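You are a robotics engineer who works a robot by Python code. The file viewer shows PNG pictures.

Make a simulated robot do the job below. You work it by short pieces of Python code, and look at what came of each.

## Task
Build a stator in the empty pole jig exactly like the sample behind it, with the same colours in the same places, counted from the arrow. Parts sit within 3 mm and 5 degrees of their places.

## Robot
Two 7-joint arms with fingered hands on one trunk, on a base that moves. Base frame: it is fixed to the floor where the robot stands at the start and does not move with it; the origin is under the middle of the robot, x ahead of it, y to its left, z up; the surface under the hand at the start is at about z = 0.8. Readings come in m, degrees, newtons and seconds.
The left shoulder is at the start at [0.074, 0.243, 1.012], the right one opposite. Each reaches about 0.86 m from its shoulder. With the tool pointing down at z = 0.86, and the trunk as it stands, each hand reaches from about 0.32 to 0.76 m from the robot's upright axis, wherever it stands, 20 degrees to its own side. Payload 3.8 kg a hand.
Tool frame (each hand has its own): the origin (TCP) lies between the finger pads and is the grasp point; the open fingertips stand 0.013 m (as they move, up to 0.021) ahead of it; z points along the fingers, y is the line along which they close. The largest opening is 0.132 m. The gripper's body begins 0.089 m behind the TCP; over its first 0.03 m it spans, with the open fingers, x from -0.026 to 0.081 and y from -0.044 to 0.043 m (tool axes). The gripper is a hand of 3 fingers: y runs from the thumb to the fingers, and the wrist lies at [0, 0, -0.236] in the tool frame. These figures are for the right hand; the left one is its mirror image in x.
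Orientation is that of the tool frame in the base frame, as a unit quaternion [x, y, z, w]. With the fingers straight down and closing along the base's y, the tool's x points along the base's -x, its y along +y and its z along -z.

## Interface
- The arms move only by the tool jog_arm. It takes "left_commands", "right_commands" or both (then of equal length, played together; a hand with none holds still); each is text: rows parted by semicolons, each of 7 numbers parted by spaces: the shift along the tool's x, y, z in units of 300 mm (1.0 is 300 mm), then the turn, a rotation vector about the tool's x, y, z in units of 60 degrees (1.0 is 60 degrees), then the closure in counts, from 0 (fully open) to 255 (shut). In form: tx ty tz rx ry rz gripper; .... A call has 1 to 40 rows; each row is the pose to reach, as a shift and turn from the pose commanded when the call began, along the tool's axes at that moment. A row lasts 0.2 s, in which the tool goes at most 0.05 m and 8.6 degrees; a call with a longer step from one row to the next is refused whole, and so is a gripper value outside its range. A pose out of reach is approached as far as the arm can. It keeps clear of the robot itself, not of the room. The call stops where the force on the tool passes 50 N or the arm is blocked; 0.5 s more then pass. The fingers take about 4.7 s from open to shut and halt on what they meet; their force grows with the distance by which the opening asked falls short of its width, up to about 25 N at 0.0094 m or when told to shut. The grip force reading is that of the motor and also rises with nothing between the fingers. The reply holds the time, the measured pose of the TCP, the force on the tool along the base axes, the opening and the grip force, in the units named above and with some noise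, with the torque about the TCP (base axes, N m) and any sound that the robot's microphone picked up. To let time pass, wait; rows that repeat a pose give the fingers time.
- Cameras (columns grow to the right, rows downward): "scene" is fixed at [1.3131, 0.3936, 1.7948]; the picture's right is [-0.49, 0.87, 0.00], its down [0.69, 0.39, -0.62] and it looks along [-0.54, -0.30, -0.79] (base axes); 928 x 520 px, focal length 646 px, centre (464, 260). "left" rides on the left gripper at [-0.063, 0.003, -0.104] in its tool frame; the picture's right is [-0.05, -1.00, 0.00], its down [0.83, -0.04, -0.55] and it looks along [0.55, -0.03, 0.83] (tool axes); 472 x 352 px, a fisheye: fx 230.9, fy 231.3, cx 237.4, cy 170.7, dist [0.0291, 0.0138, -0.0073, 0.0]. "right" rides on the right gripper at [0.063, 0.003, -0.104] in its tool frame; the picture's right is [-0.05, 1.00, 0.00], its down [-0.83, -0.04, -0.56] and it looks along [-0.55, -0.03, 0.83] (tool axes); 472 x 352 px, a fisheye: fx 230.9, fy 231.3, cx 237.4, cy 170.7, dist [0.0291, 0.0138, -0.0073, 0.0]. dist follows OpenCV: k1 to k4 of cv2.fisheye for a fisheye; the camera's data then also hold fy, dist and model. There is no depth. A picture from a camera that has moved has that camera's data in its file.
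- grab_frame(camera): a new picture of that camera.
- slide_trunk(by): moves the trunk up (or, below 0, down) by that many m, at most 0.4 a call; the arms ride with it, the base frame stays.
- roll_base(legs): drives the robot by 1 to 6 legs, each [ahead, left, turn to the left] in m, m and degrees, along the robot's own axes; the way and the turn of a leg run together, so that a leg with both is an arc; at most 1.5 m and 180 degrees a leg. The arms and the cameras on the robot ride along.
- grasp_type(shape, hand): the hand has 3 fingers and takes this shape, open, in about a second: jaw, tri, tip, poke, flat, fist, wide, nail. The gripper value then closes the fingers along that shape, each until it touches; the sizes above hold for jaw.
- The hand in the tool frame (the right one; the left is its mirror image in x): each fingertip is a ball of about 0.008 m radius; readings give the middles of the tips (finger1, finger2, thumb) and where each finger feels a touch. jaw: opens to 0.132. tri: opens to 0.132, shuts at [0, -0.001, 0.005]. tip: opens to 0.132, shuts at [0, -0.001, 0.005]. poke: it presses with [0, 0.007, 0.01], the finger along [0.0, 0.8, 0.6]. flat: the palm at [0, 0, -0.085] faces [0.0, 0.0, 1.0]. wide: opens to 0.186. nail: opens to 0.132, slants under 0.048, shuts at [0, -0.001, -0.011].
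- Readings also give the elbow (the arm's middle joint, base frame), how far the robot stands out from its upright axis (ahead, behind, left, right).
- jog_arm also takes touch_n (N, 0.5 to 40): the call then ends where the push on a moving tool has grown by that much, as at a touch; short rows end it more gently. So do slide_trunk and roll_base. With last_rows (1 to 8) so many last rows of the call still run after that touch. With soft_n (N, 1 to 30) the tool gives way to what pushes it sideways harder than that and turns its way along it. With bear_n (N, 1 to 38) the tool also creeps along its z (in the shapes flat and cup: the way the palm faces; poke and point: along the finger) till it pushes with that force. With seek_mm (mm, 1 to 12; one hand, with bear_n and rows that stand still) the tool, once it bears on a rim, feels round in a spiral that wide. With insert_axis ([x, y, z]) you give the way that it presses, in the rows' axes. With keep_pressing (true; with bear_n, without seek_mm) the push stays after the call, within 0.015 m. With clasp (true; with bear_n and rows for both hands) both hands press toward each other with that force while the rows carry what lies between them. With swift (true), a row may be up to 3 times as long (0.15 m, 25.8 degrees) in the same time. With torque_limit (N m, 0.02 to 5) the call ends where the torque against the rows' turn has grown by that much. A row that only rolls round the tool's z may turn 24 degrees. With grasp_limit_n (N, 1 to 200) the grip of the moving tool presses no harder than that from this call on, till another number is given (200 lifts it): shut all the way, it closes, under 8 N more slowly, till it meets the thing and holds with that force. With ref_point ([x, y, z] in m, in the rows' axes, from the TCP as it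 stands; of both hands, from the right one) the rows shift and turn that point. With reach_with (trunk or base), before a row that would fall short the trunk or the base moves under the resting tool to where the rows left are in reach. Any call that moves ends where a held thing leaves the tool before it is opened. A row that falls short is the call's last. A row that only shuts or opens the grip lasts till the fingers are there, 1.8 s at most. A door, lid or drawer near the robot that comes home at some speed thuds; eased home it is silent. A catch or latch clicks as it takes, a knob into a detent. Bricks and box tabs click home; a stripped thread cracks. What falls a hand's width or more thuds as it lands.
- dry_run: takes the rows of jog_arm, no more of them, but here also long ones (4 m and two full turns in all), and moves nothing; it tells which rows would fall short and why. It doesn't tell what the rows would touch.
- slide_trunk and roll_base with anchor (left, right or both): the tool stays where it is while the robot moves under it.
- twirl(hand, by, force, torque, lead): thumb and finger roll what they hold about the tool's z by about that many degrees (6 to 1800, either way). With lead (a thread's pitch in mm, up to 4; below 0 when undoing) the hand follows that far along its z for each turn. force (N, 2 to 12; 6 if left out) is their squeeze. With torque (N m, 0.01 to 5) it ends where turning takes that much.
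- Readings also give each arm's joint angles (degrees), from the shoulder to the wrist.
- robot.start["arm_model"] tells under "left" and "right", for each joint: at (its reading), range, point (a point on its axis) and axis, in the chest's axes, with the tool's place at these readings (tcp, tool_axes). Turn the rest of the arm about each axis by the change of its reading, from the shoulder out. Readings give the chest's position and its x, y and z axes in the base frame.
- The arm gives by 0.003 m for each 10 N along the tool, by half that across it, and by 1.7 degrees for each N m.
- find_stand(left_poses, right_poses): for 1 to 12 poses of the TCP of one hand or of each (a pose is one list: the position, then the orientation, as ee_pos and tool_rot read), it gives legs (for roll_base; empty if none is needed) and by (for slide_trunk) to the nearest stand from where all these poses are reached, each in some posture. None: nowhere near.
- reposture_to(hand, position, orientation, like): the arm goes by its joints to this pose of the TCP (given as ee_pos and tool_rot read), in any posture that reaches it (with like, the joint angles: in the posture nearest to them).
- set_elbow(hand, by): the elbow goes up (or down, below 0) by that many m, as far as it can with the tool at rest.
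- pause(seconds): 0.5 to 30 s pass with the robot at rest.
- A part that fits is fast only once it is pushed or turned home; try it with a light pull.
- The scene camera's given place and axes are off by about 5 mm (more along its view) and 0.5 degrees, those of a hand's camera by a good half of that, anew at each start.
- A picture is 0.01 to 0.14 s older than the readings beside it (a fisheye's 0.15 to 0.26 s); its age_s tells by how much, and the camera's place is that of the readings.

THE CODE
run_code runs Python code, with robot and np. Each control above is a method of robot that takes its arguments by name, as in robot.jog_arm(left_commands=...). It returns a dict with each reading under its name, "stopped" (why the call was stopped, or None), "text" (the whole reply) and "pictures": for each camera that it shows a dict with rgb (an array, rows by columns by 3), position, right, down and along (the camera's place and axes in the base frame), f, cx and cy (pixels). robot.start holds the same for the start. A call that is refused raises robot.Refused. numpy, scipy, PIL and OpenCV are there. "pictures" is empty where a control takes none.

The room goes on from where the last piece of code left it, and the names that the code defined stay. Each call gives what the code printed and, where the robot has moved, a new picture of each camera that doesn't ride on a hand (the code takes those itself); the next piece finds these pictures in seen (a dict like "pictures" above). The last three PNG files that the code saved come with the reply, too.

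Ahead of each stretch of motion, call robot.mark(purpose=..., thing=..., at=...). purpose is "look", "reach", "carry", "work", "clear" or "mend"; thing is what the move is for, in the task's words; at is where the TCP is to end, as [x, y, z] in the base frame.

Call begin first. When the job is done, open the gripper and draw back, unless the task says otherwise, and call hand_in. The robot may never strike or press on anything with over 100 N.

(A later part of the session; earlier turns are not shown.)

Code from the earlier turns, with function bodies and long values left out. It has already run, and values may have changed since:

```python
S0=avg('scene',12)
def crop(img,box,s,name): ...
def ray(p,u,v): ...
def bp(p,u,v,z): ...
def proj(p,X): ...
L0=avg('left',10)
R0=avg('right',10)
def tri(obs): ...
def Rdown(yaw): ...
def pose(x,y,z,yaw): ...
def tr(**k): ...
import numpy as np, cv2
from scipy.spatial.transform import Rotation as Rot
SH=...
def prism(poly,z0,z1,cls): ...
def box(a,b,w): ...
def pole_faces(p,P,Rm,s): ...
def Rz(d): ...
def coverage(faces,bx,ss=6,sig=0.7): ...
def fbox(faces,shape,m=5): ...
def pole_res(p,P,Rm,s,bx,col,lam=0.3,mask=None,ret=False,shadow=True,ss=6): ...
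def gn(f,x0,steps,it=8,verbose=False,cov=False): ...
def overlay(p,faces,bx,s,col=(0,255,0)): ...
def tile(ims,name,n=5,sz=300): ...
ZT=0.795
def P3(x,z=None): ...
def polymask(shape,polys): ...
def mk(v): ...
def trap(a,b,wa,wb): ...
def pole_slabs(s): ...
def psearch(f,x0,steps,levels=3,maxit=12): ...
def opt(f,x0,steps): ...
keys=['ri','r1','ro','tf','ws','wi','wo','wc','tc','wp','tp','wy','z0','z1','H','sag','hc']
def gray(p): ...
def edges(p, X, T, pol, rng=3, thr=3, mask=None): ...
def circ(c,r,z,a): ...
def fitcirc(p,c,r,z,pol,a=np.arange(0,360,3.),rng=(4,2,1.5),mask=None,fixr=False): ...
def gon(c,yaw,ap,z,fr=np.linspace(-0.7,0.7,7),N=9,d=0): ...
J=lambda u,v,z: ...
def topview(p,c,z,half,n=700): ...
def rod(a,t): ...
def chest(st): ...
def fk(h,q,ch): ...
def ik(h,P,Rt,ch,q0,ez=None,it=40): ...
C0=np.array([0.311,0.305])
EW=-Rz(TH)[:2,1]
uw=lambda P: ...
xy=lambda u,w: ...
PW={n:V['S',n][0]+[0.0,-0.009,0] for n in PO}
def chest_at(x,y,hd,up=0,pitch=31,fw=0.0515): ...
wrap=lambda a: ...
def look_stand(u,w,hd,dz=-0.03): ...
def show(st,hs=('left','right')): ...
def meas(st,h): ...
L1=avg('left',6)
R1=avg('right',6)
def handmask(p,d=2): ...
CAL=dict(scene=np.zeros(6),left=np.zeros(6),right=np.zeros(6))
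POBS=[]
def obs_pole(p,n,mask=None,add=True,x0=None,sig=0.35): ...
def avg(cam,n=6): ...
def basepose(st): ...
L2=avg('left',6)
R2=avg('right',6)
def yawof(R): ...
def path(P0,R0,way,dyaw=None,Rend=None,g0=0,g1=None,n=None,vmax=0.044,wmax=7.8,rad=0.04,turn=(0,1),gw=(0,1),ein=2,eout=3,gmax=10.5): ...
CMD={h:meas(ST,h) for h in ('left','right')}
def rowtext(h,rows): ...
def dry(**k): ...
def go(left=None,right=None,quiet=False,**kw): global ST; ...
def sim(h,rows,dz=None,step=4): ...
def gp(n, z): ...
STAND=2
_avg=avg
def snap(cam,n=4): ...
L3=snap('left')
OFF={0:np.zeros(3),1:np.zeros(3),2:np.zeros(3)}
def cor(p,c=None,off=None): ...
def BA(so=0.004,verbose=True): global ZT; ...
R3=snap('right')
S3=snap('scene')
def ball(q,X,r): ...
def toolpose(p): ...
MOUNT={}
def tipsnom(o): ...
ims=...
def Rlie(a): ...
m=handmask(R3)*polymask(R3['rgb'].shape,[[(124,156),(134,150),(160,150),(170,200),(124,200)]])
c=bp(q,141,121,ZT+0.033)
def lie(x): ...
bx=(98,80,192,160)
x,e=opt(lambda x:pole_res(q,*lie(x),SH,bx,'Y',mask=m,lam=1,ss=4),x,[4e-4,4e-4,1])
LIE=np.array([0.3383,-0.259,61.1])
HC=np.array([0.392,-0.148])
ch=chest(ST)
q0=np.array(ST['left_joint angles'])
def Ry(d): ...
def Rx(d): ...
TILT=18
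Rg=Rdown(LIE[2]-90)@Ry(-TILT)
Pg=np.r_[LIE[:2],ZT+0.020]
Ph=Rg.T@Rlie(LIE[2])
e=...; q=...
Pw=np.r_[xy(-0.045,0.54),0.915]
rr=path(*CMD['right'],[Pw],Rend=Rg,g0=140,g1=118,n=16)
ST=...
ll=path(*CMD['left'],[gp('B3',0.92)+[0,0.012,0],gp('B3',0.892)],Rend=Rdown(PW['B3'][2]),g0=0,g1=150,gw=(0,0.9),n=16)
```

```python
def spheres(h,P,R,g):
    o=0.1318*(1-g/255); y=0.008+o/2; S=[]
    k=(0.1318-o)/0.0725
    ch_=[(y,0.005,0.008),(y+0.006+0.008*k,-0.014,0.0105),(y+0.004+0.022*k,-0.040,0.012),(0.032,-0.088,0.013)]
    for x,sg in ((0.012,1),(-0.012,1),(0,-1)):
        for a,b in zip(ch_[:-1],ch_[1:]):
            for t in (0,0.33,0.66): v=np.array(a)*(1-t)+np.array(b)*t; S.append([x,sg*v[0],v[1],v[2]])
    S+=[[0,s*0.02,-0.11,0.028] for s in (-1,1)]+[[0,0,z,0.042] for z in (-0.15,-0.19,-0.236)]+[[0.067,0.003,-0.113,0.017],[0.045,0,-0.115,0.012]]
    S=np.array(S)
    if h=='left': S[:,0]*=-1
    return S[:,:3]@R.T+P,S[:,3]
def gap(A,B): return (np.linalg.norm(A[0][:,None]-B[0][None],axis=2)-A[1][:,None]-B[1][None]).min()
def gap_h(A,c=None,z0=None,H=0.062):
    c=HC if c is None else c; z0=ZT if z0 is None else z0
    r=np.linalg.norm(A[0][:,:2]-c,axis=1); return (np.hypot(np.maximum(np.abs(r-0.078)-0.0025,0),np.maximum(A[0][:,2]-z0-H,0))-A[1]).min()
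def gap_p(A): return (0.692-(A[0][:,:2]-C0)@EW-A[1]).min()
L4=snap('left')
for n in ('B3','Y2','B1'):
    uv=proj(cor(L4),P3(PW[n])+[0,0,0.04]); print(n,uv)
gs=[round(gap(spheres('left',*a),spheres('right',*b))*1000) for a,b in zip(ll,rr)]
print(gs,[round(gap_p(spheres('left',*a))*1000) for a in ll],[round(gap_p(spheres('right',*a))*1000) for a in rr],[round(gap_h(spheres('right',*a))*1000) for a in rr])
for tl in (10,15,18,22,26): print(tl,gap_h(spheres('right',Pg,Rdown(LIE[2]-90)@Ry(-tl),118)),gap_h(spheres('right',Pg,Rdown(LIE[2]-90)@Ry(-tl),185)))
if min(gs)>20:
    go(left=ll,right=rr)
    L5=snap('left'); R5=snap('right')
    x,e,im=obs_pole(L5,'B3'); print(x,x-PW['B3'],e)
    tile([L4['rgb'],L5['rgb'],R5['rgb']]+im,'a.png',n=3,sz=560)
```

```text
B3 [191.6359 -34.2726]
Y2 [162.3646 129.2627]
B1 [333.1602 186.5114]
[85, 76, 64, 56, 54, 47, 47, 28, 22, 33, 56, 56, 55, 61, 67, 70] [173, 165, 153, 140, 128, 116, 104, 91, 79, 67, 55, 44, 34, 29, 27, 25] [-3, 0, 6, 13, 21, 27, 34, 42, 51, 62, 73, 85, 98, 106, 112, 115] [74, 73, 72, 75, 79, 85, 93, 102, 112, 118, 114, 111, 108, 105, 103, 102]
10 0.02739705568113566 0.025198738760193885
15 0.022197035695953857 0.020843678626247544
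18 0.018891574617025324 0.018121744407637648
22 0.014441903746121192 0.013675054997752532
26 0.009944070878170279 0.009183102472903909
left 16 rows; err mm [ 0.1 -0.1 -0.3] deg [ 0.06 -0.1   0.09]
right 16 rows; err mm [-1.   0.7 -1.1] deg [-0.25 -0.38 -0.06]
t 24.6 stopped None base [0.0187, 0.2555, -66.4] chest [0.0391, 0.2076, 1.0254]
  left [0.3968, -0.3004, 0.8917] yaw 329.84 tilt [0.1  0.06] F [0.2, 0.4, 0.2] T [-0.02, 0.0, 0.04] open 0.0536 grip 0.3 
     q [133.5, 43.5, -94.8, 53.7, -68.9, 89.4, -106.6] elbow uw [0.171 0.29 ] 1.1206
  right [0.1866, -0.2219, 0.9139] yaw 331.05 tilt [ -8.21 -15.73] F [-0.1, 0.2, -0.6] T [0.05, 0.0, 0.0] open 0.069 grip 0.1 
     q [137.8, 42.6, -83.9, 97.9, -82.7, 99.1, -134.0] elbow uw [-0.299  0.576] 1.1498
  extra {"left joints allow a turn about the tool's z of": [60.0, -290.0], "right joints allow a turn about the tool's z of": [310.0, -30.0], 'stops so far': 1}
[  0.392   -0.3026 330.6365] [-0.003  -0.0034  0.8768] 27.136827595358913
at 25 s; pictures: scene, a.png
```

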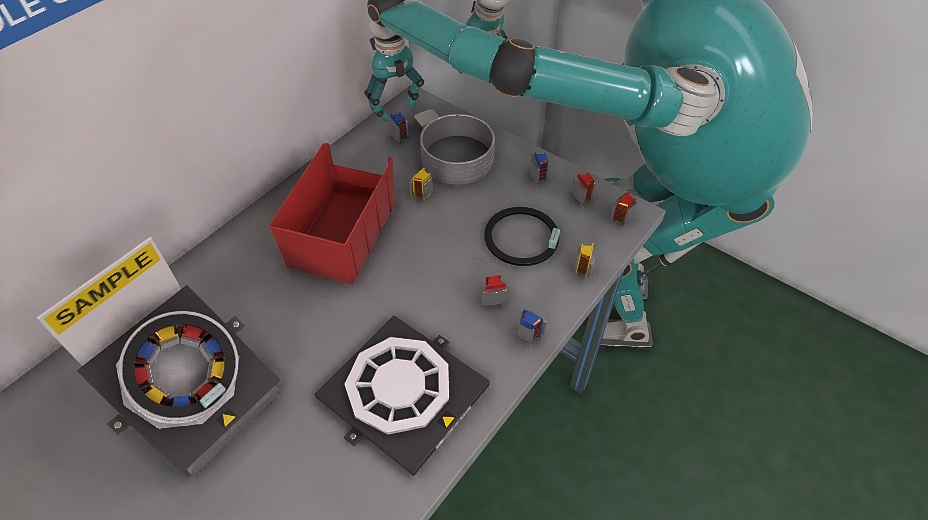

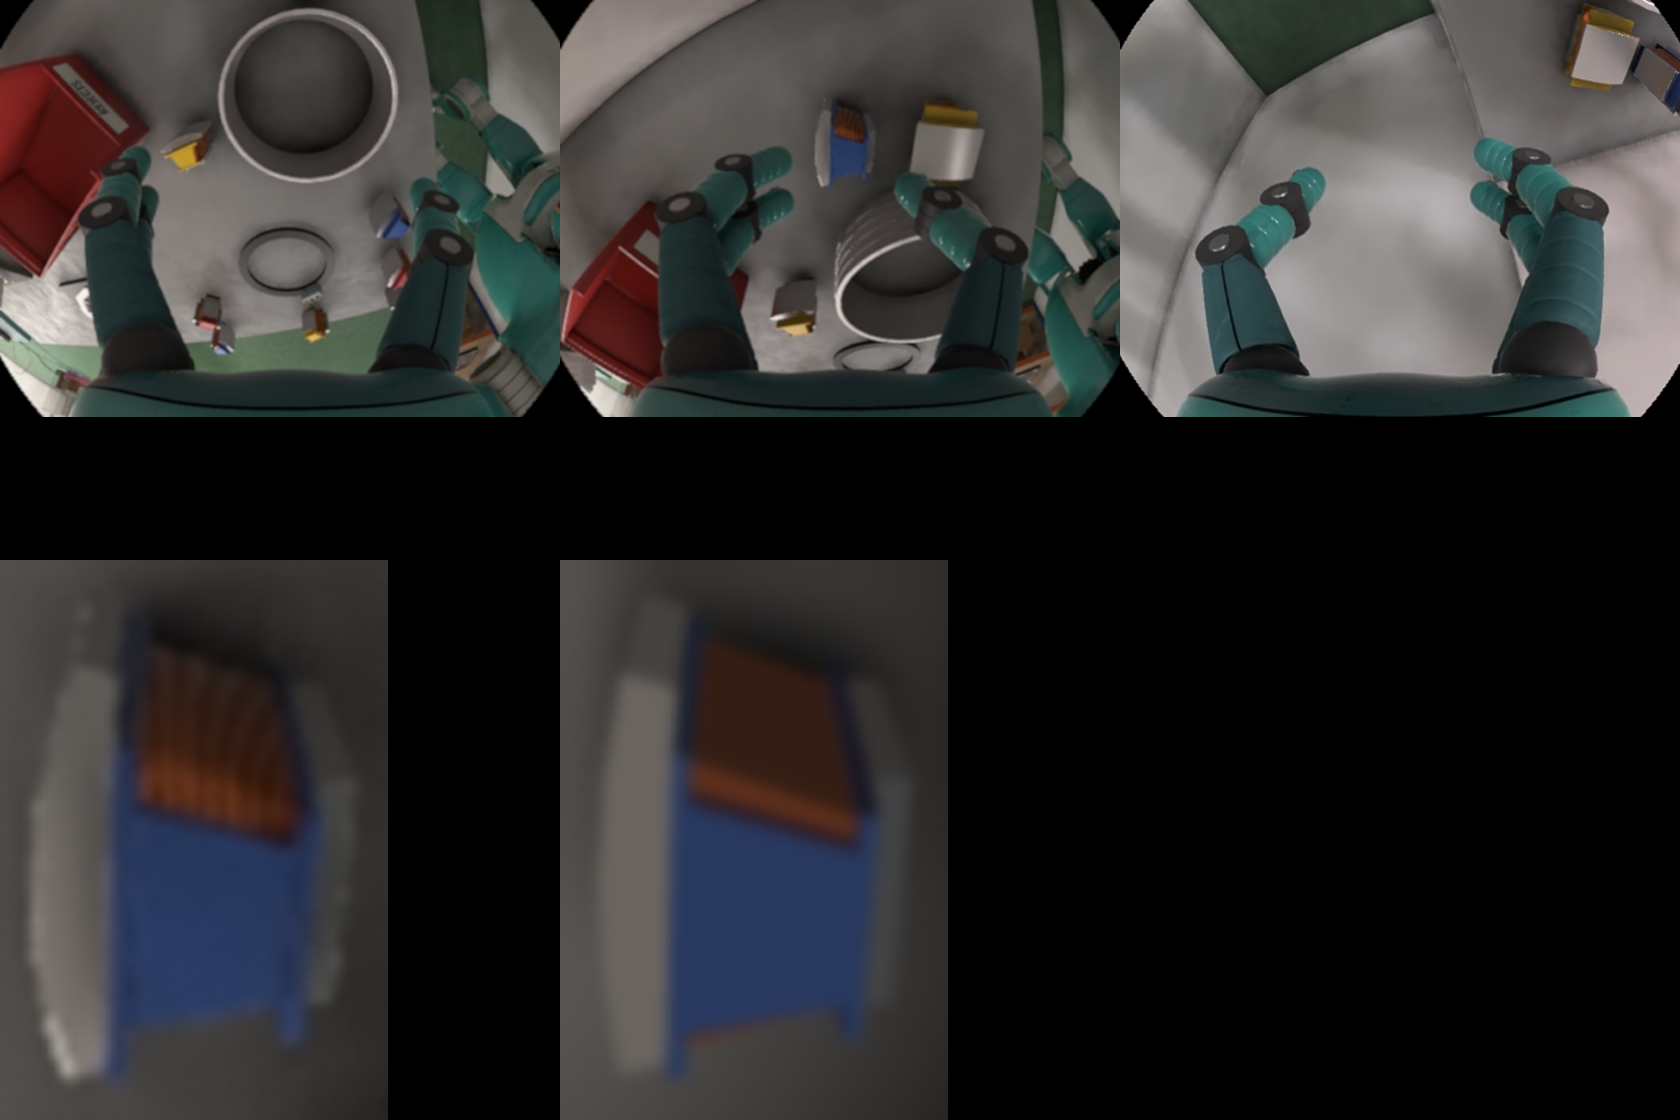

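```python
def pole_slabs(s):
    ts=np.linspace(-1,1,7)
    yoke=[(s['r1'],-s['wy']+0.0015)]+[(s['ro']-s['sag']*t*t,s['wy']*t) for t in ts]+[(s['r1'],s['wy']-0.0015)]
    a=s['r2']+s['tf']; b=s['r1']-s['tf']
    return [((s['ri'],s['r2']),prism(trap(s['ri'],s['r2'],s['ws']-0.0006,s['ws']+0.0006),s['z0'],s['z1'],'Ga')),
            ((s['r2'],a),prism(box(s['r2'],a,s['wi']),0,s['H'],'Ca')),
            ((a,b),prism(trap(a,b,s['wc']-s['tc'],s['wc']+s['tc']),0.005,s['H']-s['hc'],'Wa')+prism(trap(a,b,s['wp']-s['tp'],s['wp']+s['tp']),s['H']-s['hc'],s['H'],'Cb')),
            ((b,s['r1']),prism(box(b,s['r1'],s['wo']),0,s['H'],'Cc')),
            ((s['r1'],s['ro']),prism(yoke,s['z0'],s['z1'],'Gb'))]
SH.update(sag=0.0042,wy=0.0248,wo=0.0195)
VV=[]
for p,n in ((R3,'B3'),(L5,'B3'),(R1,'B1'),(R1,'R1'),(R0,'B1'),(L2,'B1'),(L1,'R2')):
    q=cor(p); x=obs_pole(p,n,add=False)[0]; VV.append([q,n,x,fbox(pole_faces(q,P3(x),Rz(x[2]),SH),p['rgb'].shape,5),handmask(p)])
for rnd in range(3):
    v,e=psearch(lambda v:np.concatenate([pole_res(q,P3(x),Rz(x[2]),mk(v),bx,n[0],mask=m,lam=1) for q,n,x,bx,m in VV]),[SH[k] for k in keys],[4e-4]*len(keys),levels=2,maxit=3); SH.update(mk(v))
    for w in VV:
        q,n,x,bx,m=w; w[2]=opt(lambda x:pole_res(q,P3(x),Rz(x[2]),SH,bx,n[0],mask=m,lam=1),x,[3e-4,3e-4,1])[0]
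    print(e,{k:round(float(SH[k])*1000,1) for k in keys})
tile([overlay(q,pole_faces(q,P3(x),Rz(x[2]),SH),bx,10) for q,n,x,bx,m in VV[:2]],'a.png',n=2,sz=750)
POBS[:]=[o for o in POBS if not(o[0] is R3 or o[0] is L5)]
ims=[]
for p,ns in ((R3,('B3',)),(L5,('B3','Y2')),(L4,('Y2','B1','Y1'))):
    for n in ns:
        x,e,im=obs_pole(p,n); ims+=im; print(p['cam'],n,x,x-PW[n],round(e))
tile(ims,'b.png',n=6,sz=220)
TIPO=dict(right=[(363.0,130.8),(355.3,164.7),(113.8,157.8)],left=[(113.8,136.2),(121.7,169.3),(357.3,162.3)])
def toolcam(h,c=None):
    c=CAL[h] if c is None else c; M,t=MOUNT[h]; A=M@cv2.Rodrigues(np.radians(c[3:]))[0]
    return dict(position=t+M@c[:3],right=A[:,0],down=A[:,1],along=A[:,2],f=230.9,fy=231.3,cx=237.4,cy=170.7,dist=L0['dist'],model='fisheye')
ALLP=[R0,R1,R2,R3,R5,L0,L1,L2,L3,L4,L5]
R0['st']=L0['st']=robot.start
def remount():
  for h in ('left','right'):
    Ms=[];ts=[]
    for p in ALLP:
        if p['cam']==h and 'st' in p:
            cor(p); P,R=meas(p['st'],h); Ms.append(R.T@p['A0']); ts.append(R.T@(p['p0']-P))
    M=Rot.from_matrix(Ms).mean(); MOUNT[h]=(M.as_matrix(),np.mean(ts,0)); print(h,(np.array(ts)*1000).round(1).tolist(),np.degrees((Rot.from_matrix(Ms)*M.inv()).as_rotvec()).std(0))
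remount()
XOBS=[]  # (picture, function(q, extra) -> residuals)
EX={}; EXS={}
def BA(so=0.003,verbose=True,sp=0.0005):
    global ZT
    from scipy.sparse import lil_matrix
    names=list(PW); cn=['scene','left','right']; sts=[s for s in OFF if s!=STAND]
    pics=list({id(o[0]):o[0] for o in POBS+XOBS}.values())
    B={('cal',c):(CAL[c],np.array([.005,.005,.01,.5,.5,.5]) if c=='scene' else np.array([.003,.003,.004,.3,.3,.3]),1) for c in cn}
    B['z']=(np.array([ZT]),np.array([1e-3]),0); B['tip']=(np.zeros(9),np.full(9,0.0012),1)
    for n in names: B['P',n]=(PW[n][:2],np.full(2,1e-3),0)
    for s in sts: B['off',s]=(OFF[s],np.array([so,so,so*100])*(1 if abs(s-STAND)<=2 and STAND<3 else 4),1)
    for p in pics: B['pic',id(p)]=(np.zeros(6),np.r_[[sp]*3,[0.06]*3]*(0.01 if p['cam']=='scene' else 1),1)
    for k in EX: B['ex',k]=(EX[k],EXS[k],0)
    idx={};k=0
    for b in B: idx[b]=slice(k,k+len(B[b][0])); k+=len(B[b][0])
    x=np.concatenate([B[b][0] for b in B]).astype(float); sc=np.concatenate([B[b][1] for b in B]); pr=np.concatenate([np.full(len(B[b][0]),B[b][2]) for b in B])
    def cam(x,p): return cor(p,x[idx['cal',p['cam']]]+x[idx['pic',id(p)]],{p['stand']:x[idx['off',p['stand']]] if p['stand']!=STAND else np.zeros(3)})
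    def dep(p): return [('cal',p['cam']),('pic',id(p))]+([('off',p['stand'])] if p['stand']!=STAND else [])
    T=[]
    for p,n,uv,yw,s in POBS: T.append((lambda x,p=p,n=n,uv=uv,s=s:(proj(cam(x,p),np.r_[x[idx['P',n]],x[idx['z']]+0.045])-uv)/s,dep(p)+[('P',n),'z']))
    for h in TIPO: T.append((lambda x,h=h:((proj(toolcam(h,x[idx['cal',h]]),(tipsnom(0.1318)+x[idx['tip']].reshape(3,3))*[1 if h=='right' else -1,1,1])-TIPO[h])/0.7).ravel(),[('cal',h),'tip']))
    for p,k,fn in XOBS: T.append((lambda x,p=p,k=k,fn=fn:fn(cam(x,p),x[idx['ex',k]]),dep(p)+[('ex',k)]))
    if 'ZTOBS' in globals(): T.append((lambda x:(x[idx['z']]-ZTOBS[0])/ZTOBS[1],['z']))
    for it in range(4):
        Hs=np.diag(pr+1e-6); g=pr*x/sc; cost=np.sum(pr*(x/sc)**2); c0=cost
        for fn,ds in T:
            ii=np.concatenate([np.arange(idx[d].start,idx[d].stop) for d in ds]); r=fn(x); Jm=[]
            for i in ii: y=x.copy(); y[i]+=sc[i]*0.01; Jm.append((fn(y)-r)/0.01)
            Jm=np.array(Jm).T; w=1/np.sqrt(1+(r/2.5)**2); Hs[np.ix_(ii,ii)]+=Jm.T@(Jm*w[:,None]); g[ii]+=Jm.T@(r*w); cost+=r@r
        x=x-np.linalg.solve(Hs,g)*sc
    sd=np.sqrt(np.diag(np.linalg.inv(Hs)))*sc
    for c in cn: CAL[c]=x[idx['cal',c]]
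    ZT=float(x[idx['z']][0]); OFF[STAND]=np.zeros(3)
    for s in sts: OFF[s]=x[idx['off',s]]
    for k in EX: EX[k]=x[idx['ex',k]]
    for p in pics: p['d']=x[idx['pic',id(p)]]
    for n in names:
        ys=[(o[3],1/np.linalg.norm(o[0]['position'][:2].tolist()+[o[0]['position'][2]]-P3(PW[n]))**2*o[0]['f']**2) for o in POBS if o[1]==n]
        PW[n]=np.r_[x[idx['P',n]],np.average([a for a,w in ys],weights=[w for a,w in ys])]
    if verbose:
        for c in cn: print(c,CAL[c],sd[idx['cal',c]])
        print('ZT %.4f +- %.4f'%(ZT,sd[idx['z']][0]),'cost %.0f prior %.0f'%(cost,c0),'off',OFF)
        for k in EX: print(k,EX[k],sd[idx['ex',k]])
BA(); print(PW['B3'],obs_pole(L5,'B3',add=False)[0],L5['d'])
```

```text
28.73247460225199 {'ri': -15.1, 'r1': 10.5, 'ro': 19.2, 'tf': 1.8, 'ws': 14.0, 'wi': 13.3, 'wo': 19.5, 'wc': 13.2, 'tc': 2.8, 'wp': 11.2, 'tp': 2.3, 'wy': 25.2, 'z0': 9.5, 'z1': 50.5, 'H': 60.0, 'sag': 3.8, 'hc': 4.5}
28.53257575825266 {'ri': -15.3, 'r1': 10.5, 'ro': 19.2, 'tf': 1.8, 'ws': 14.0, 'wi': 12.9, 'wo': 19.5, 'wc': 13.2, 'tc': 2.8, 'wp': 11.2, 'tp': 2.1, 'wy': 25.2, 'z0': 9.5, 'z1': 50.5, 'H': 60.0, 'sag': 3.8, 'hc': 4.5}
28.45846133827672 {'ri': -15.3, 'r1': 10.5, 'ro': 19.2, 'tf': 1.8, 'ws': 14.0, 'wi': 12.9, 'wo': 19.5, 'wc': 13.2, 'tc': 2.8, 'wp': 11.2, 'tp': 2.1, 'wy': 25.2, 'z0': 9.5, 'z1': 50.5, 'H': 60.0, 'sag': 3.8, 'hc': 4.5}
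right B3 [  0.3949  -0.2992 330.2672] [-0.0001  0.0001  0.5075] 46
left B3 [  0.392   -0.3028 330.4268] [-0.0029 -0.0035  0.6671] 25
left Y2 [  0.5208  -0.1588 262.6846] [-0.0028 -0.0033  0.2373] 56
left Y2 [  0.5236  -0.1598 262.3221] [ 0.     -0.0044 -0.1252] 17
left B1 [  0.3551   0.0336 314.6428] [ 0.0019 -0.0019  0.7108] 33
left Y1 [  0.5454   0.2193 108.9886] [0.0066 0.0021 3.1765] 35
left [[-62.2, 3.3, -104.4], [-60.8, 2.8, -105.0], [-60.7, 3.3, -105.2], [-63.8, 3.2, -103.4], [-63.4, 3.3, -103.5]] [0.1107 0.0341 0.0767]
right [[61.5, 3.8, -104.7], [63.5, 3.2, -106.0], [60.9, 2.2, -104.0], [64.8, 2.4, -105.7]] [0.1061 0.06   0.0564]
scene [-0.0016 -0.0014 -0.0018  0.1193 -0.1973 -0.2464] [0.0034 0.0033 0.003  0.1389 0.1383 0.1167]
left [-0.0005 -0.0004 -0.0057  0.1465 -0.0532  0.2044] [0.0006 0.0007 0.001  0.1107 0.1102 0.0914]
right [ 0.0018  0.0012 -0.0008 -0.1481 -0.0969  0.0314] [0.0006 0.0007 0.0009 0.1087 0.1042 0.092 ]
ZT 0.7988 +- 0.0012 cost 67 prior 29 off {0: array([-0.001 ,  0.0002, -0.0573]), 1: array([ 0.0015, -0.0003,  0.0448]), 2: array([0., 0., 0.])}
[  0.3939  -0.3009 330.3112] [  0.3927  -0.302  330.2769] [-0.0005  0.0011 -0.     -0.0581 -0.036   0.0126]
at 25 s; pictures: a.png, b.png
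```

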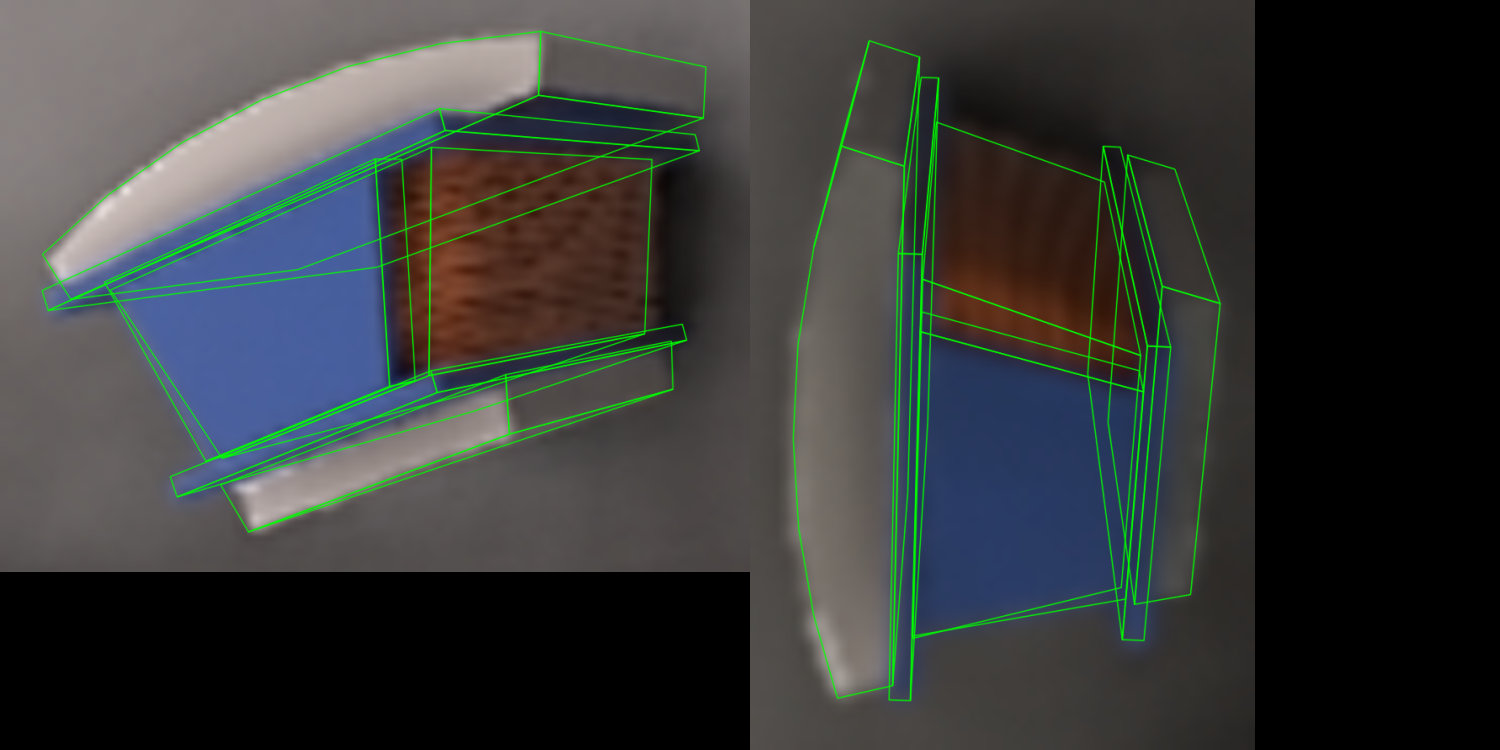

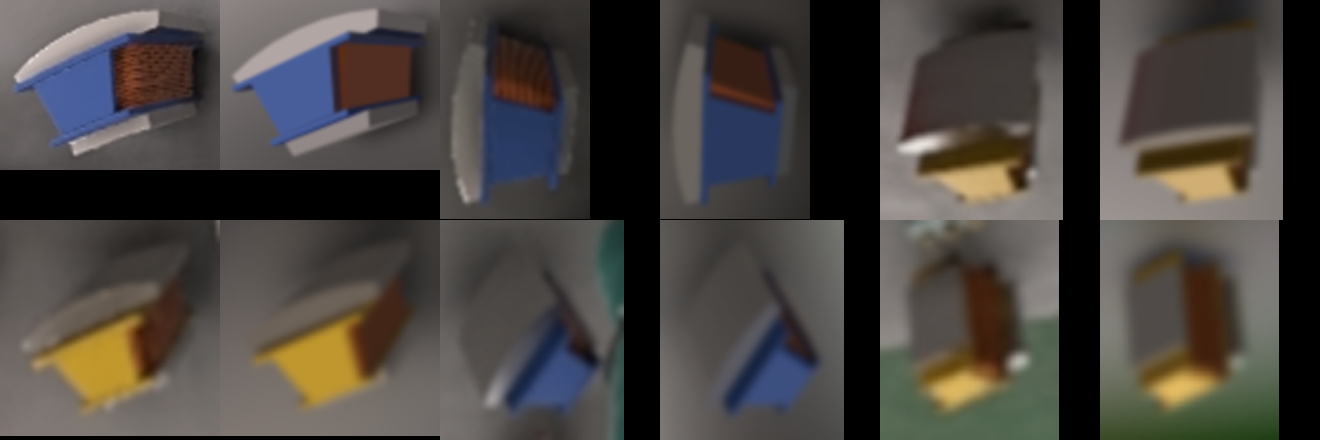

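```python
for h in ('left','right'):
    tn=np.array([0.063*(1 if h=='right' else -1),0.003,-0.104])
    for p in ALLP:
        if p['cam']==h and 'st' in p:
            st=p['st']; P,R=meas(st,h); pf,Rf,_,_=fk(h,st[h+'_joint angles'],chest(st))
            print(h,st['clock'],round(yawof(R)),'cam-ee',((p['p0']-P-R@tn)*1000).round(1),'ee-fk',((P-pf)*1000).round(1),'rot',np.degrees(Rot.from_matrix(p['A0']@(R@MOUNT[h][0]).T).as_rotvec()).round(2),'eeR-fk',np.degrees(Rot.from_matrix(R@Rf.T).as_rotvec()).round(2),p['p0'],P)
print(L1['position'],R1['position'])
print(L1['position']-np.array([0.4116, 0.4065, 1.0767]),R1['position']-np.array([0.3269, 0.0767, 1.0082]))
```

```text
left 0.0 90 cam-ee [-0.8  0.3  0.4] ee-fk [-0.5 -0.3  1.5] rot [-0.14 -0.03  0.02] eeR-fk [ 0.2  -0.   -0.05] [0.4347 0.2371 1.181 ] [0.3725 0.2339 1.0766]
left 10.6 24 cam-ee [-1.1  1.9  1. ] ee-fk [ 0.6 -0.5  0.9] rot [ 0.04  0.02 -0.11] eeR-fk [ 0.04 -0.08  0.1 ] [ 0.4094 -0.0479  1.1819] [0.3823 0.0066 1.0769]
left 15.8 24 cam-ee [-0.6  2.2  1.2] ee-fk [0.6 0.1 0. ] rot [-0.07  0.08  0.12] eeR-fk [ 0.18  0.02 -0.03] [ 0.4092 -0.0481  1.182 ] [0.382  0.0064 1.0769]
left 20.9 -30 cam-ee [-0.3 -0.8 -0.6] ee-fk [-0.1  0.7  0.6] rot [-0.04 -0.14 -0.05] eeR-fk [-0.    0.03  0.06] [ 0.3897 -0.2071  1.0944] [ 0.4192 -0.1502  0.9911]
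left 24.6 -30 cam-ee [ 0.  -0.5 -0.5] ee-fk [-0.7  0.6 -0.2] rot [-0.07 -0.08  0.02] eeR-fk [ 0.07 -0.12 -0.02] [ 0.3676 -0.357   0.9951] [ 0.3968 -0.3004  0.8917]
right 0.0 90 cam-ee [1.5 0.8 0.7] ee-fk [-0.3 -0.2  1.7] rot [-0.08 -0.08 -0.07] eeR-fk [0.05 0.03 0.05] [ 0.2272 -0.0926  1.113 ] [ 0.2887 -0.0964  1.0083]
right 10.6 24 cam-ee [-0.1  0.6  2. ] ee-fk [ 0.2  0.1 -0.4] rot [ 0.06 -0.1  -0.02] eeR-fk [ 0.05 -0.04  0.06] [0.0229 0.0116 1.1132] [ 0.0454 -0.0479  1.0072]
right 15.8 -128 cam-ee [-1.2  1.9  0. ] ee-fk [1.  0.1 0.6] rot [-0.12 -0.01 -0.  ] eeR-fk [-0.03  0.05  0.09] [ 0.3379 -0.3612  0.9984] [ 0.2907 -0.3221  0.8946]
right 24.6 -29 cam-ee [0.5 2.3 1.1] ee-fk [-0.1 -0.9 -0.1] rot [0.05 0.14 0.04] eeR-fk [-0.17 -0.07  0.05] [ 0.2338 -0.1402  0.9944] [ 0.1866 -0.2219  0.9139]
[0.473  0.4103 1.1821] [0.2639 0.0808 1.1129]
[0.0614 0.0038 0.1054] [-0.063   0.0041  0.1047]
at 25 s; pictures: none, as the robot has not moved
```

```python
L1['st']=dict(left_ee_pos=[0.4116, 0.4065, 1.0767],left_tool_rot=[-0.001, 1.0, 0.001, 0.0]); R1['st']=dict(right_ee_pos=[0.3269, 0.0767, 1.0082],right_tool_rot=[0,1.0,0,0])
for h in MOUNT: MOUNT[h]=(MOUNT[h][0],np.array([0.063*(1 if h=='right' else -1),0.003,-0.104]))
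def blend(p,a=1.0,b=0.5):
    h=p['cam']; A=np.column_stack([p['right'],p['down'],p['along']]); U,_,Vt=np.linalg.svd(A); A=U@Vt; gray(p)
    P,R=meas(p['st'],h); p['p0']=(1-a)*p['position']+a*(P+R@MOUNT[h][1])
    p['A0']=Rot.from_matrix([A,R@MOUNT[h][0]]).mean(weights=[1-b+1e-9,b+1e-9]).as_matrix(); return p
for a,b in ((0,0),(0.5,0.5),(1,0),(1,1),(1,0.5)):
    for p in ALLP: blend(p,a,b)
    print('---',a,b); BA(sp=0.0003)
print(PW['B3'],obs_pole(L5,'B3',add=False)[0],L5['d'])
```

```text
--- 0 0
scene [-0.0014 -0.002  -0.0029  0.113  -0.2035 -0.2417] [0.0034 0.0033 0.0029 0.1385 0.1373 0.1147]
left [-0.0008  0.0003 -0.0061  0.1841 -0.0301  0.2188] [0.0006 0.0007 0.001  0.1064 0.1047 0.0886]
right [ 0.0021  0.0017 -0.0016 -0.1243 -0.1286  0.0511] [0.0006 0.0007 0.0009 0.1063 0.0997 0.0887]
ZT 0.7996 +- 0.0011 cost 85 prior 34 off {0: array([-0.0007,  0.0001, -0.0648]), 1: array([ 0.0018, -0.0004,  0.0565]), 2: array([0., 0., 0.])}
--- 0.5 0.5
scene [-0.0006 -0.0019 -0.002   0.1081 -0.2116 -0.2543] [0.0034 0.0033 0.0028 0.1383 0.137  0.1143]
left [-0.0012  0.0002 -0.0056  0.1328 -0.0185  0.2333] [0.0006 0.0007 0.001  0.1066 0.1044 0.0883]
right [ 0.002   0.0019 -0.0013 -0.1519 -0.0367  0.0192] [0.0006 0.0007 0.0009 0.106  0.099  0.0885]
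ZT 0.7989 +- 0.0011 cost 65 prior 24 off {0: array([-0.    , -0.0001, -0.0557]), 1: array([ 0.0016, -0.0001,  0.052 ]), 2: array([0., 0., 0.])}
--- 1 0
scene [-0.0013 -0.0018 -0.0018  0.1115 -0.1993 -0.2361] [0.0033 0.0033 0.0028 0.138  0.1368 0.114 ]
left [-0.0013  0.0001 -0.0053  0.0908 -0.0241  0.2089] [0.0006 0.0007 0.001  0.1076 0.1047 0.0886]
right [ 0.0018  0.0021 -0.0013 -0.1273  0.0221  0.0087] [0.0006 0.0007 0.0009 0.1066 0.099  0.0885]
ZT 0.7986 +- 0.0011 cost 79 prior 31 off {0: array([ 0.0006,  0.0004, -0.0543]), 1: array([ 0.0018,  0.0005, -0.0236]), 2: array([0., 0., 0.])}
--- 1 1
scene [ 0.0002 -0.0018 -0.0012  0.1022 -0.218  -0.2666] [0.0033 0.0033 0.0028 0.1382 0.1368 0.114 ]
left [-0.0015  0.0001 -0.005   0.0781 -0.005   0.249 ] [0.0006 0.0007 0.001  0.1072 0.1043 0.0883]
right [ 0.0018  0.0021 -0.0011 -0.1822  0.0513 -0.0136] [0.0006 0.0007 0.0009 0.1059 0.0988 0.0885]
ZT 0.7983 +- 0.0011 cost 69 prior 27 off {0: array([ 0.0006, -0.0003, -0.0438]), 1: array([0.0014, 0.0002, 0.05  ]), 2: array([0., 0., 0.])}
--- 1 0.5
scene [-0.0005 -0.0018 -0.0015  0.1067 -0.2088 -0.2514] [0.0033 0.0033 0.0028 0.1381 0.1368 0.114 ]
left [-0.0014  0.0001 -0.0052  0.084  -0.015   0.229 ] [0.0006 0.0007 0.001  0.1074 0.1045 0.0884]
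right [ 0.0018  0.0021 -0.0012 -0.155   0.0369 -0.0027] [0.0006 0.0007 0.0009 0.1062 0.0989 0.0885]
ZT 0.7984 +- 0.0011 cost 72 prior 29 off {0: array([ 0.0006,  0.    , -0.0493]), 1: array([0.0016, 0.0003, 0.0129]), 2: array([0., 0., 0.])}
[  0.3944  -0.3006 330.3114] [  0.3938  -0.3008 330.1702] [-0.0003  0.0002 -0.     -0.0272 -0.0583  0.0182]
at 25 s; pictures: none, as the robot has not moved
```

```python
for p in ALLP: blend(p,0.65,0.7)
def snap(cam,n=3):
    p=_avg(cam,n); p['stand']=0 if cam=='scene' else STAND
    return p if cam=='scene' else blend(p,0.65,0.7)
BA(so=0.0015,sp=0.0004)
x=obs_pole(L5,'B3',add=False)[0]; print(x,PW['B3']); PW['B3']=(x+PW['B3'])/2
GZ=0.045
tg=gp('B3',ZT+GZ); Rt=Rdown(PW['B3'][2])
ll=path(*CMD['left'],[tg+[0,0,0.025],tg],Rend=Rt,g0=150,vmax=0.018,ein=1,eout=2)
ll+=[(tg,Rt,215)]*2
robot.mark(purpose='reach',thing='blue pole',at=tg.tolist())
go(left=ll,grasp_limit_n=18); print(ST['left_fingertips'])
L6=snap('left')
def inhand(p,n,P0,R0,pri=(0.003,0.003,0.003,3,3,3),mask=None):
    # pole pose in the tool frame, from the hand camera; (P0,R0) is the first guess
    h=p['cam']; q=toolcam(h); q.update(rgb=p['rgb'],sig=p['sig']); m=fmask(p) if mask is None else mask; c=np.array([0.002,0,0.04]); pri=np.array(pri)
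    def po(x):
        R=R0@cv2.Rodrigues(np.radians(x[3:]))[0]; return P0+R0@(c+x[:3])-R@c,R
    bx=fbox(pole_faces(q,P0,R0,SH),p['rgb'].shape,5)
    f=lambda x,lam=1:np.r_[pole_res(q,*po(x),SH,bx,n[0],mask=m,lam=lam,ss=4,shadow=False),x/pri*40]
    x,e=gn(lambda x:f(x,30),np.zeros(6),[4e-4]*3+[1]*3,it=10); x,e=opt(f,x,[2.5e-4,2.5e-4,4e-4,.6,.6,.6])
    return po(x),x,e,overlay(q,pole_faces(q,*po(x),SH),bx,6)
def fmask(p,ex=0.0015):
    h=p['cam']; q=toolcam(h); m=handmask(p,2).copy()
    Cs,rs=spheres(h,np.zeros(3),np.eye(3),255*(1-p['st'][h+'_opening']/0.1318))
    for X,r in zip(Cs[:27],rs[:27]): cv2.fillPoly(m,[np.round(ball(q,X,r+ex)[0]).astype(np.int32)],0)
    m[312:]=0
    return m
P,R=meas(ST,'left'); H0=(R.T@(P3(PW['B3'])-P),R.T@Rz(PW['B3'][2]))
HB3,x,e,im=inhand(L6,'B3',*H0); print(H0[0],x,e)
tile([L6['rgb'],L6['rgb']*fmask(L6)[...,None],im],'a.png',n=3,sz=600)
```

```text
scene [-0.0002 -0.0019 -0.0013  0.1098 -0.2163 -0.2784] [0.0033 0.0033 0.0029 0.1384 0.136  0.1093]
left [-0.0011  0.0002 -0.0053  0.1028  0.0051  0.2154] [0.0006 0.0007 0.001  0.1079 0.102  0.0855]
right [ 0.0017  0.002  -0.0012 -0.1672  0.0133 -0.0168] [0.0006 0.0007 0.0009 0.1056 0.0989 0.0836]
ZT 0.7988 +- 0.0011 cost 59 prior 23 off {0: array([-0.0001, -0.0001, -0.037 ]), 1: array([0.0011, 0.0001, 0.0473]), 2: array([0., 0., 0.])}
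[  0.3934  -0.3009 330.1556] [  0.3941  -0.3004 330.3116]
left 7 rows; err mm [ 1.   1.7 -0.8] deg [-0.07  0.35  0.18]
t 27.0 stopped None base [0.0187, 0.2555, -66.4] chest [0.0391, 0.2075, 1.0254]
  left [0.3965, -0.3, 0.843] yaw 330.41 tilt [-0.35 -0.07] F [-0.3, -0.7, 0.1] T [0.01, -0.03, -0.02] open 0.0313 grip 17.8 
     q [129.2, 43.6, -95.1, 56.6, -70.6, 84.3, -104.6] elbow uw [0.18  0.289] 1.0983
  extra {'left_mean force': [-0.21, -0.25, -0.28], 'left_touch': [[-0.0103, 0.0166, 0.0055], [0.0113, 0.017, 0.0047], [0.0001, -0.0166, 0.0032]], 'right_mean force': [0.18, 0.38, 0.12], "left joints allow a turn about the tool's z of": [70.0, -290.0], 'stops so far': 1}
[[-0.0122, 0.0234, 0.005], [0.0112, 0.0239, 0.0044], [0.0, -0.0232, 0.0026]]
[-0.0017 -0.0018  0.0442] [-0.0001  0.0005  0.0023 -1.0659  0.631   0.5107] 41.51342832942315
at 27 s; pictures: scene, a.png
```

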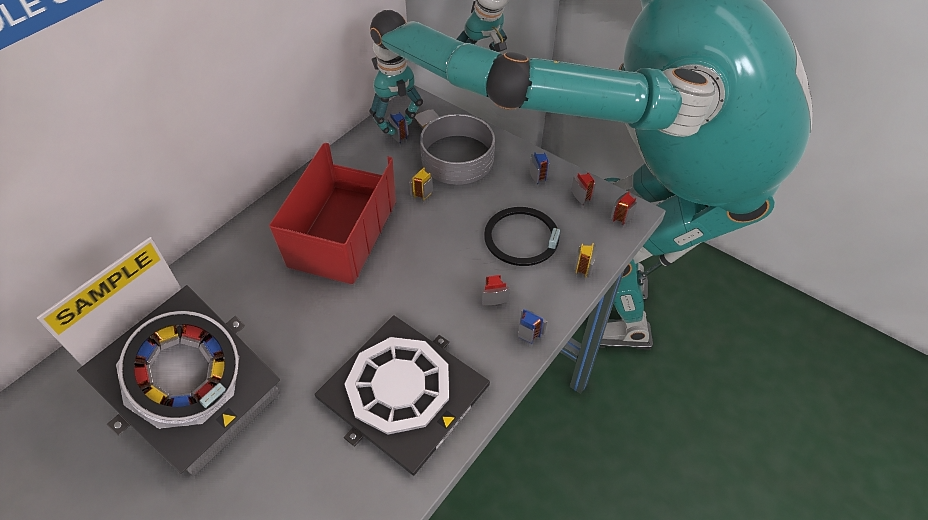

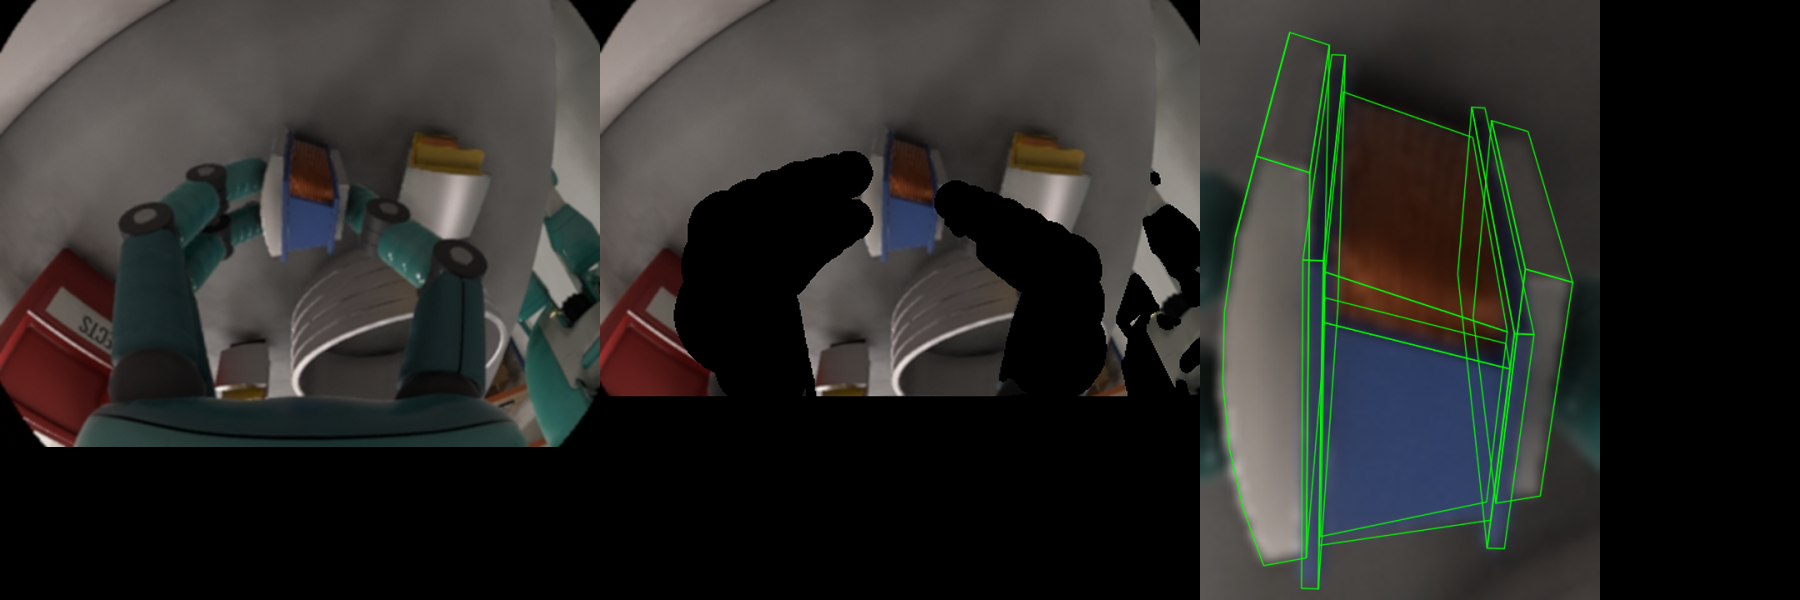

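```python
ALLP.append(L6)
VV=[]
for p,n in ((R3,'B3'),(L5,'B3'),(L6,'B3'),(R1,'B1'),(R1,'R1'),(R0,'B1'),(L2,'B1'),(L4,'Y2')):
    q=cor(p); x=obs_pole(p,n,add=False)[0]; VV.append([q,n,x,fbox(pole_faces(q,P3(x),Rz(x[2]),SH),p['rgb'].shape,5),handmask(p)])
def refit_shape(VV,n=3):
  for rnd in range(n):
    v,e=opt(lambda v:np.concatenate([pole_res(q,P3(x),Rz(x[2]),mk(v),bx,n[0],mask=m,lam=1) for q,n,x,bx,m in VV]),[SH[k] for k in keys],[3e-4]*len(keys)); SH.update(mk(v))
    for w in VV:
        q,n,x,bx,m=w; w[2]=opt(lambda x:pole_res(q,P3(x),Rz(x[2]),SH,bx,n[0],mask=m,lam=1),x,[3e-4,3e-4,1])[0]
    print(e,{k:round(float(SH[k])*1000,1) for k in keys})
refit_shape(VV); print([w[2] for w in VV[:3]])
def lie(x): R=Rlie(x[2]); return np.array([x[0],x[1],ZT-SH['ri']+(x[3] if len(x)>3 else 0)])-R[:,2]*SH['H']/2,R
ims=[]; xs=[]
for p in (R3,L5,L6,R5):
    q=cor(p); m=fmask(p); bx=fbox(pole_faces(q,*lie(LIE),SH),p['rgb'].shape,5)
    x,e=gn(lambda x:pole_res(q,*lie(x),SH,bx,'Y',mask=m,lam=1,ss=4),LIE,[5e-4,5e-4,2],it=20)
    x,e=opt(lambda x:pole_res(q,*lie(x),SH,bx,'Y',mask=m,lam=1,ss=4),x,[4e-4,4e-4,1]); print(x,e); xs.append(x)
    ims.append(overlay(q,pole_faces(q,*lie(x),SH),bx,6))
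tile(ims+[L6['rgb'][90:200,300:410],R5['rgb'][0:90,365:455]],'a.png',n=3,sz=500)
LIE=np.mean(xs[:3],0)
TILT=20; Rg=Rdown(LIE[2]-90)@Ry(-TILT); Pg=np.r_[LIE[:2],ZT+0.017]-Rg[:,2]*0.005
Pl=np.r_[xy(0.30,0.385),0.96]
ll=path(*CMD['left'],[CMD['left'][0]+[0,0,0.10],Pl],Rend=Rdown(314),g0=215,turn=(0.3,1),n=16,eout=5)
rr=[(*CMD['right'],118)]*7+path(*CMD['right'],[Pg+[0,0,0.075]],Rend=Rg,g0=118,n=9)
dry(left=ll,right=rr)
print([round(gap(spheres('left',*a),spheres('right',*b))*1000) for a,b in zip(ll,rr)],[round(gap_h(spheres('right',*a))*1000) for a in rr],[(uw(a[0]).round(2).tolist(),round(a[0][2],3)) for a in ll])
```

```text
30.894290724258447 {'ri': -15.4, 'r1': 10.8, 'ro': 19.6, 'tf': 2.4, 'ws': 14.0, 'wi': 12.9, 'wo': 18.8, 'wc': 14.4, 'tc': 2.9, 'wp': 11.1, 'tp': 2.0, 'wy': 25.1, 'z0': 9.6, 'z1': 50.7, 'H': 60.0, 'sag': 4.1, 'hc': 6.8}
30.639433477943225 {'ri': -15.4, 'r1': 10.8, 'ro': 19.6, 'tf': 2.4, 'ws': 14.0, 'wi': 12.9, 'wo': 18.8, 'wc': 14.4, 'tc': 2.9, 'wp': 11.1, 'tp': 2.0, 'wy': 25.4, 'z0': 9.7, 'z1': 50.7, 'H': 60.0, 'sag': 4.1, 'hc': 7.0}
30.561558977804477 {'ri': -15.4, 'r1': 10.8, 'ro': 19.6, 'tf': 2.4, 'ws': 14.0, 'wi': 12.9, 'wo': 18.8, 'wc': 14.4, 'tc': 2.9, 'wp': 11.1, 'tp': 1.9, 'wy': 25.4, 'z0': 9.6, 'z1': 50.7, 'H': 60.0, 'sag': 4.1, 'hc': 7.0}
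[array([  0.3946,  -0.3008, 329.8152]), array([  0.3935,  -0.3005, 330.1221]), array([  0.3947,  -0.2986, 330.4025])]
[ 0.337  -0.2584 61.1499] 42.732718324206466
[ 0.3341 -0.2614 61.5588] 28.163247489228933
[ 0.335  -0.259  60.9662] 19.217408357774183
[ 0.3358 -0.2634 61.4981] 84.93755744727481
every row is in reach
left fingertips at the last pose, as now bent (base frame): [[0.559, -0.146, 0.956], [0.576, -0.13, 0.956], [0.535, -0.105, 0.957]]
right fingertips at the last pose, as now bent (base frame): [[0.38, -0.27, 0.886], [0.369, -0.29, 0.894], [0.298, -0.238, 0.891]]
[91, 84, 77, 78, 88, 104, 122, 137, 146, 137, 128, 114, 99, 90, 83, 80] [101, 101, 101, 101, 101, 101, 101, 96, 86, 73, 61, 51, 45, 42, 42, 42] [([0.17, 0.59], np.float64(0.852)), ([0.17, 0.59], np.float64(0.869)), ([0.17, 0.59], np.float64(0.895)), ([0.17, 0.58], np.float64(0.921)), ([0.18, 0.57], np.float64(0.94)), ([0.2, 0.55], np.float64(0.946)), ([0.21, 0.53], np.float64(0.948)), ([0.22, 0.51], np.float64(0.95)), ([0.24, 0.48], np.float64(0.952)), ([0.25, 0.46], np.float64(0.954)), ([0.27, 0.44], np.float64(0.955)), ([0.28, 0.42], np.float64(0.957)), ([0.29, 0.41], np.float64(0.958)), ([0.29, 0.4], np.float64(0.959)), ([0.3, 0.39], np.float64(0.96)), ([0.3, 0.38], np.float64(0.96))]
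at 27 s; pictures: scene, a.png
```

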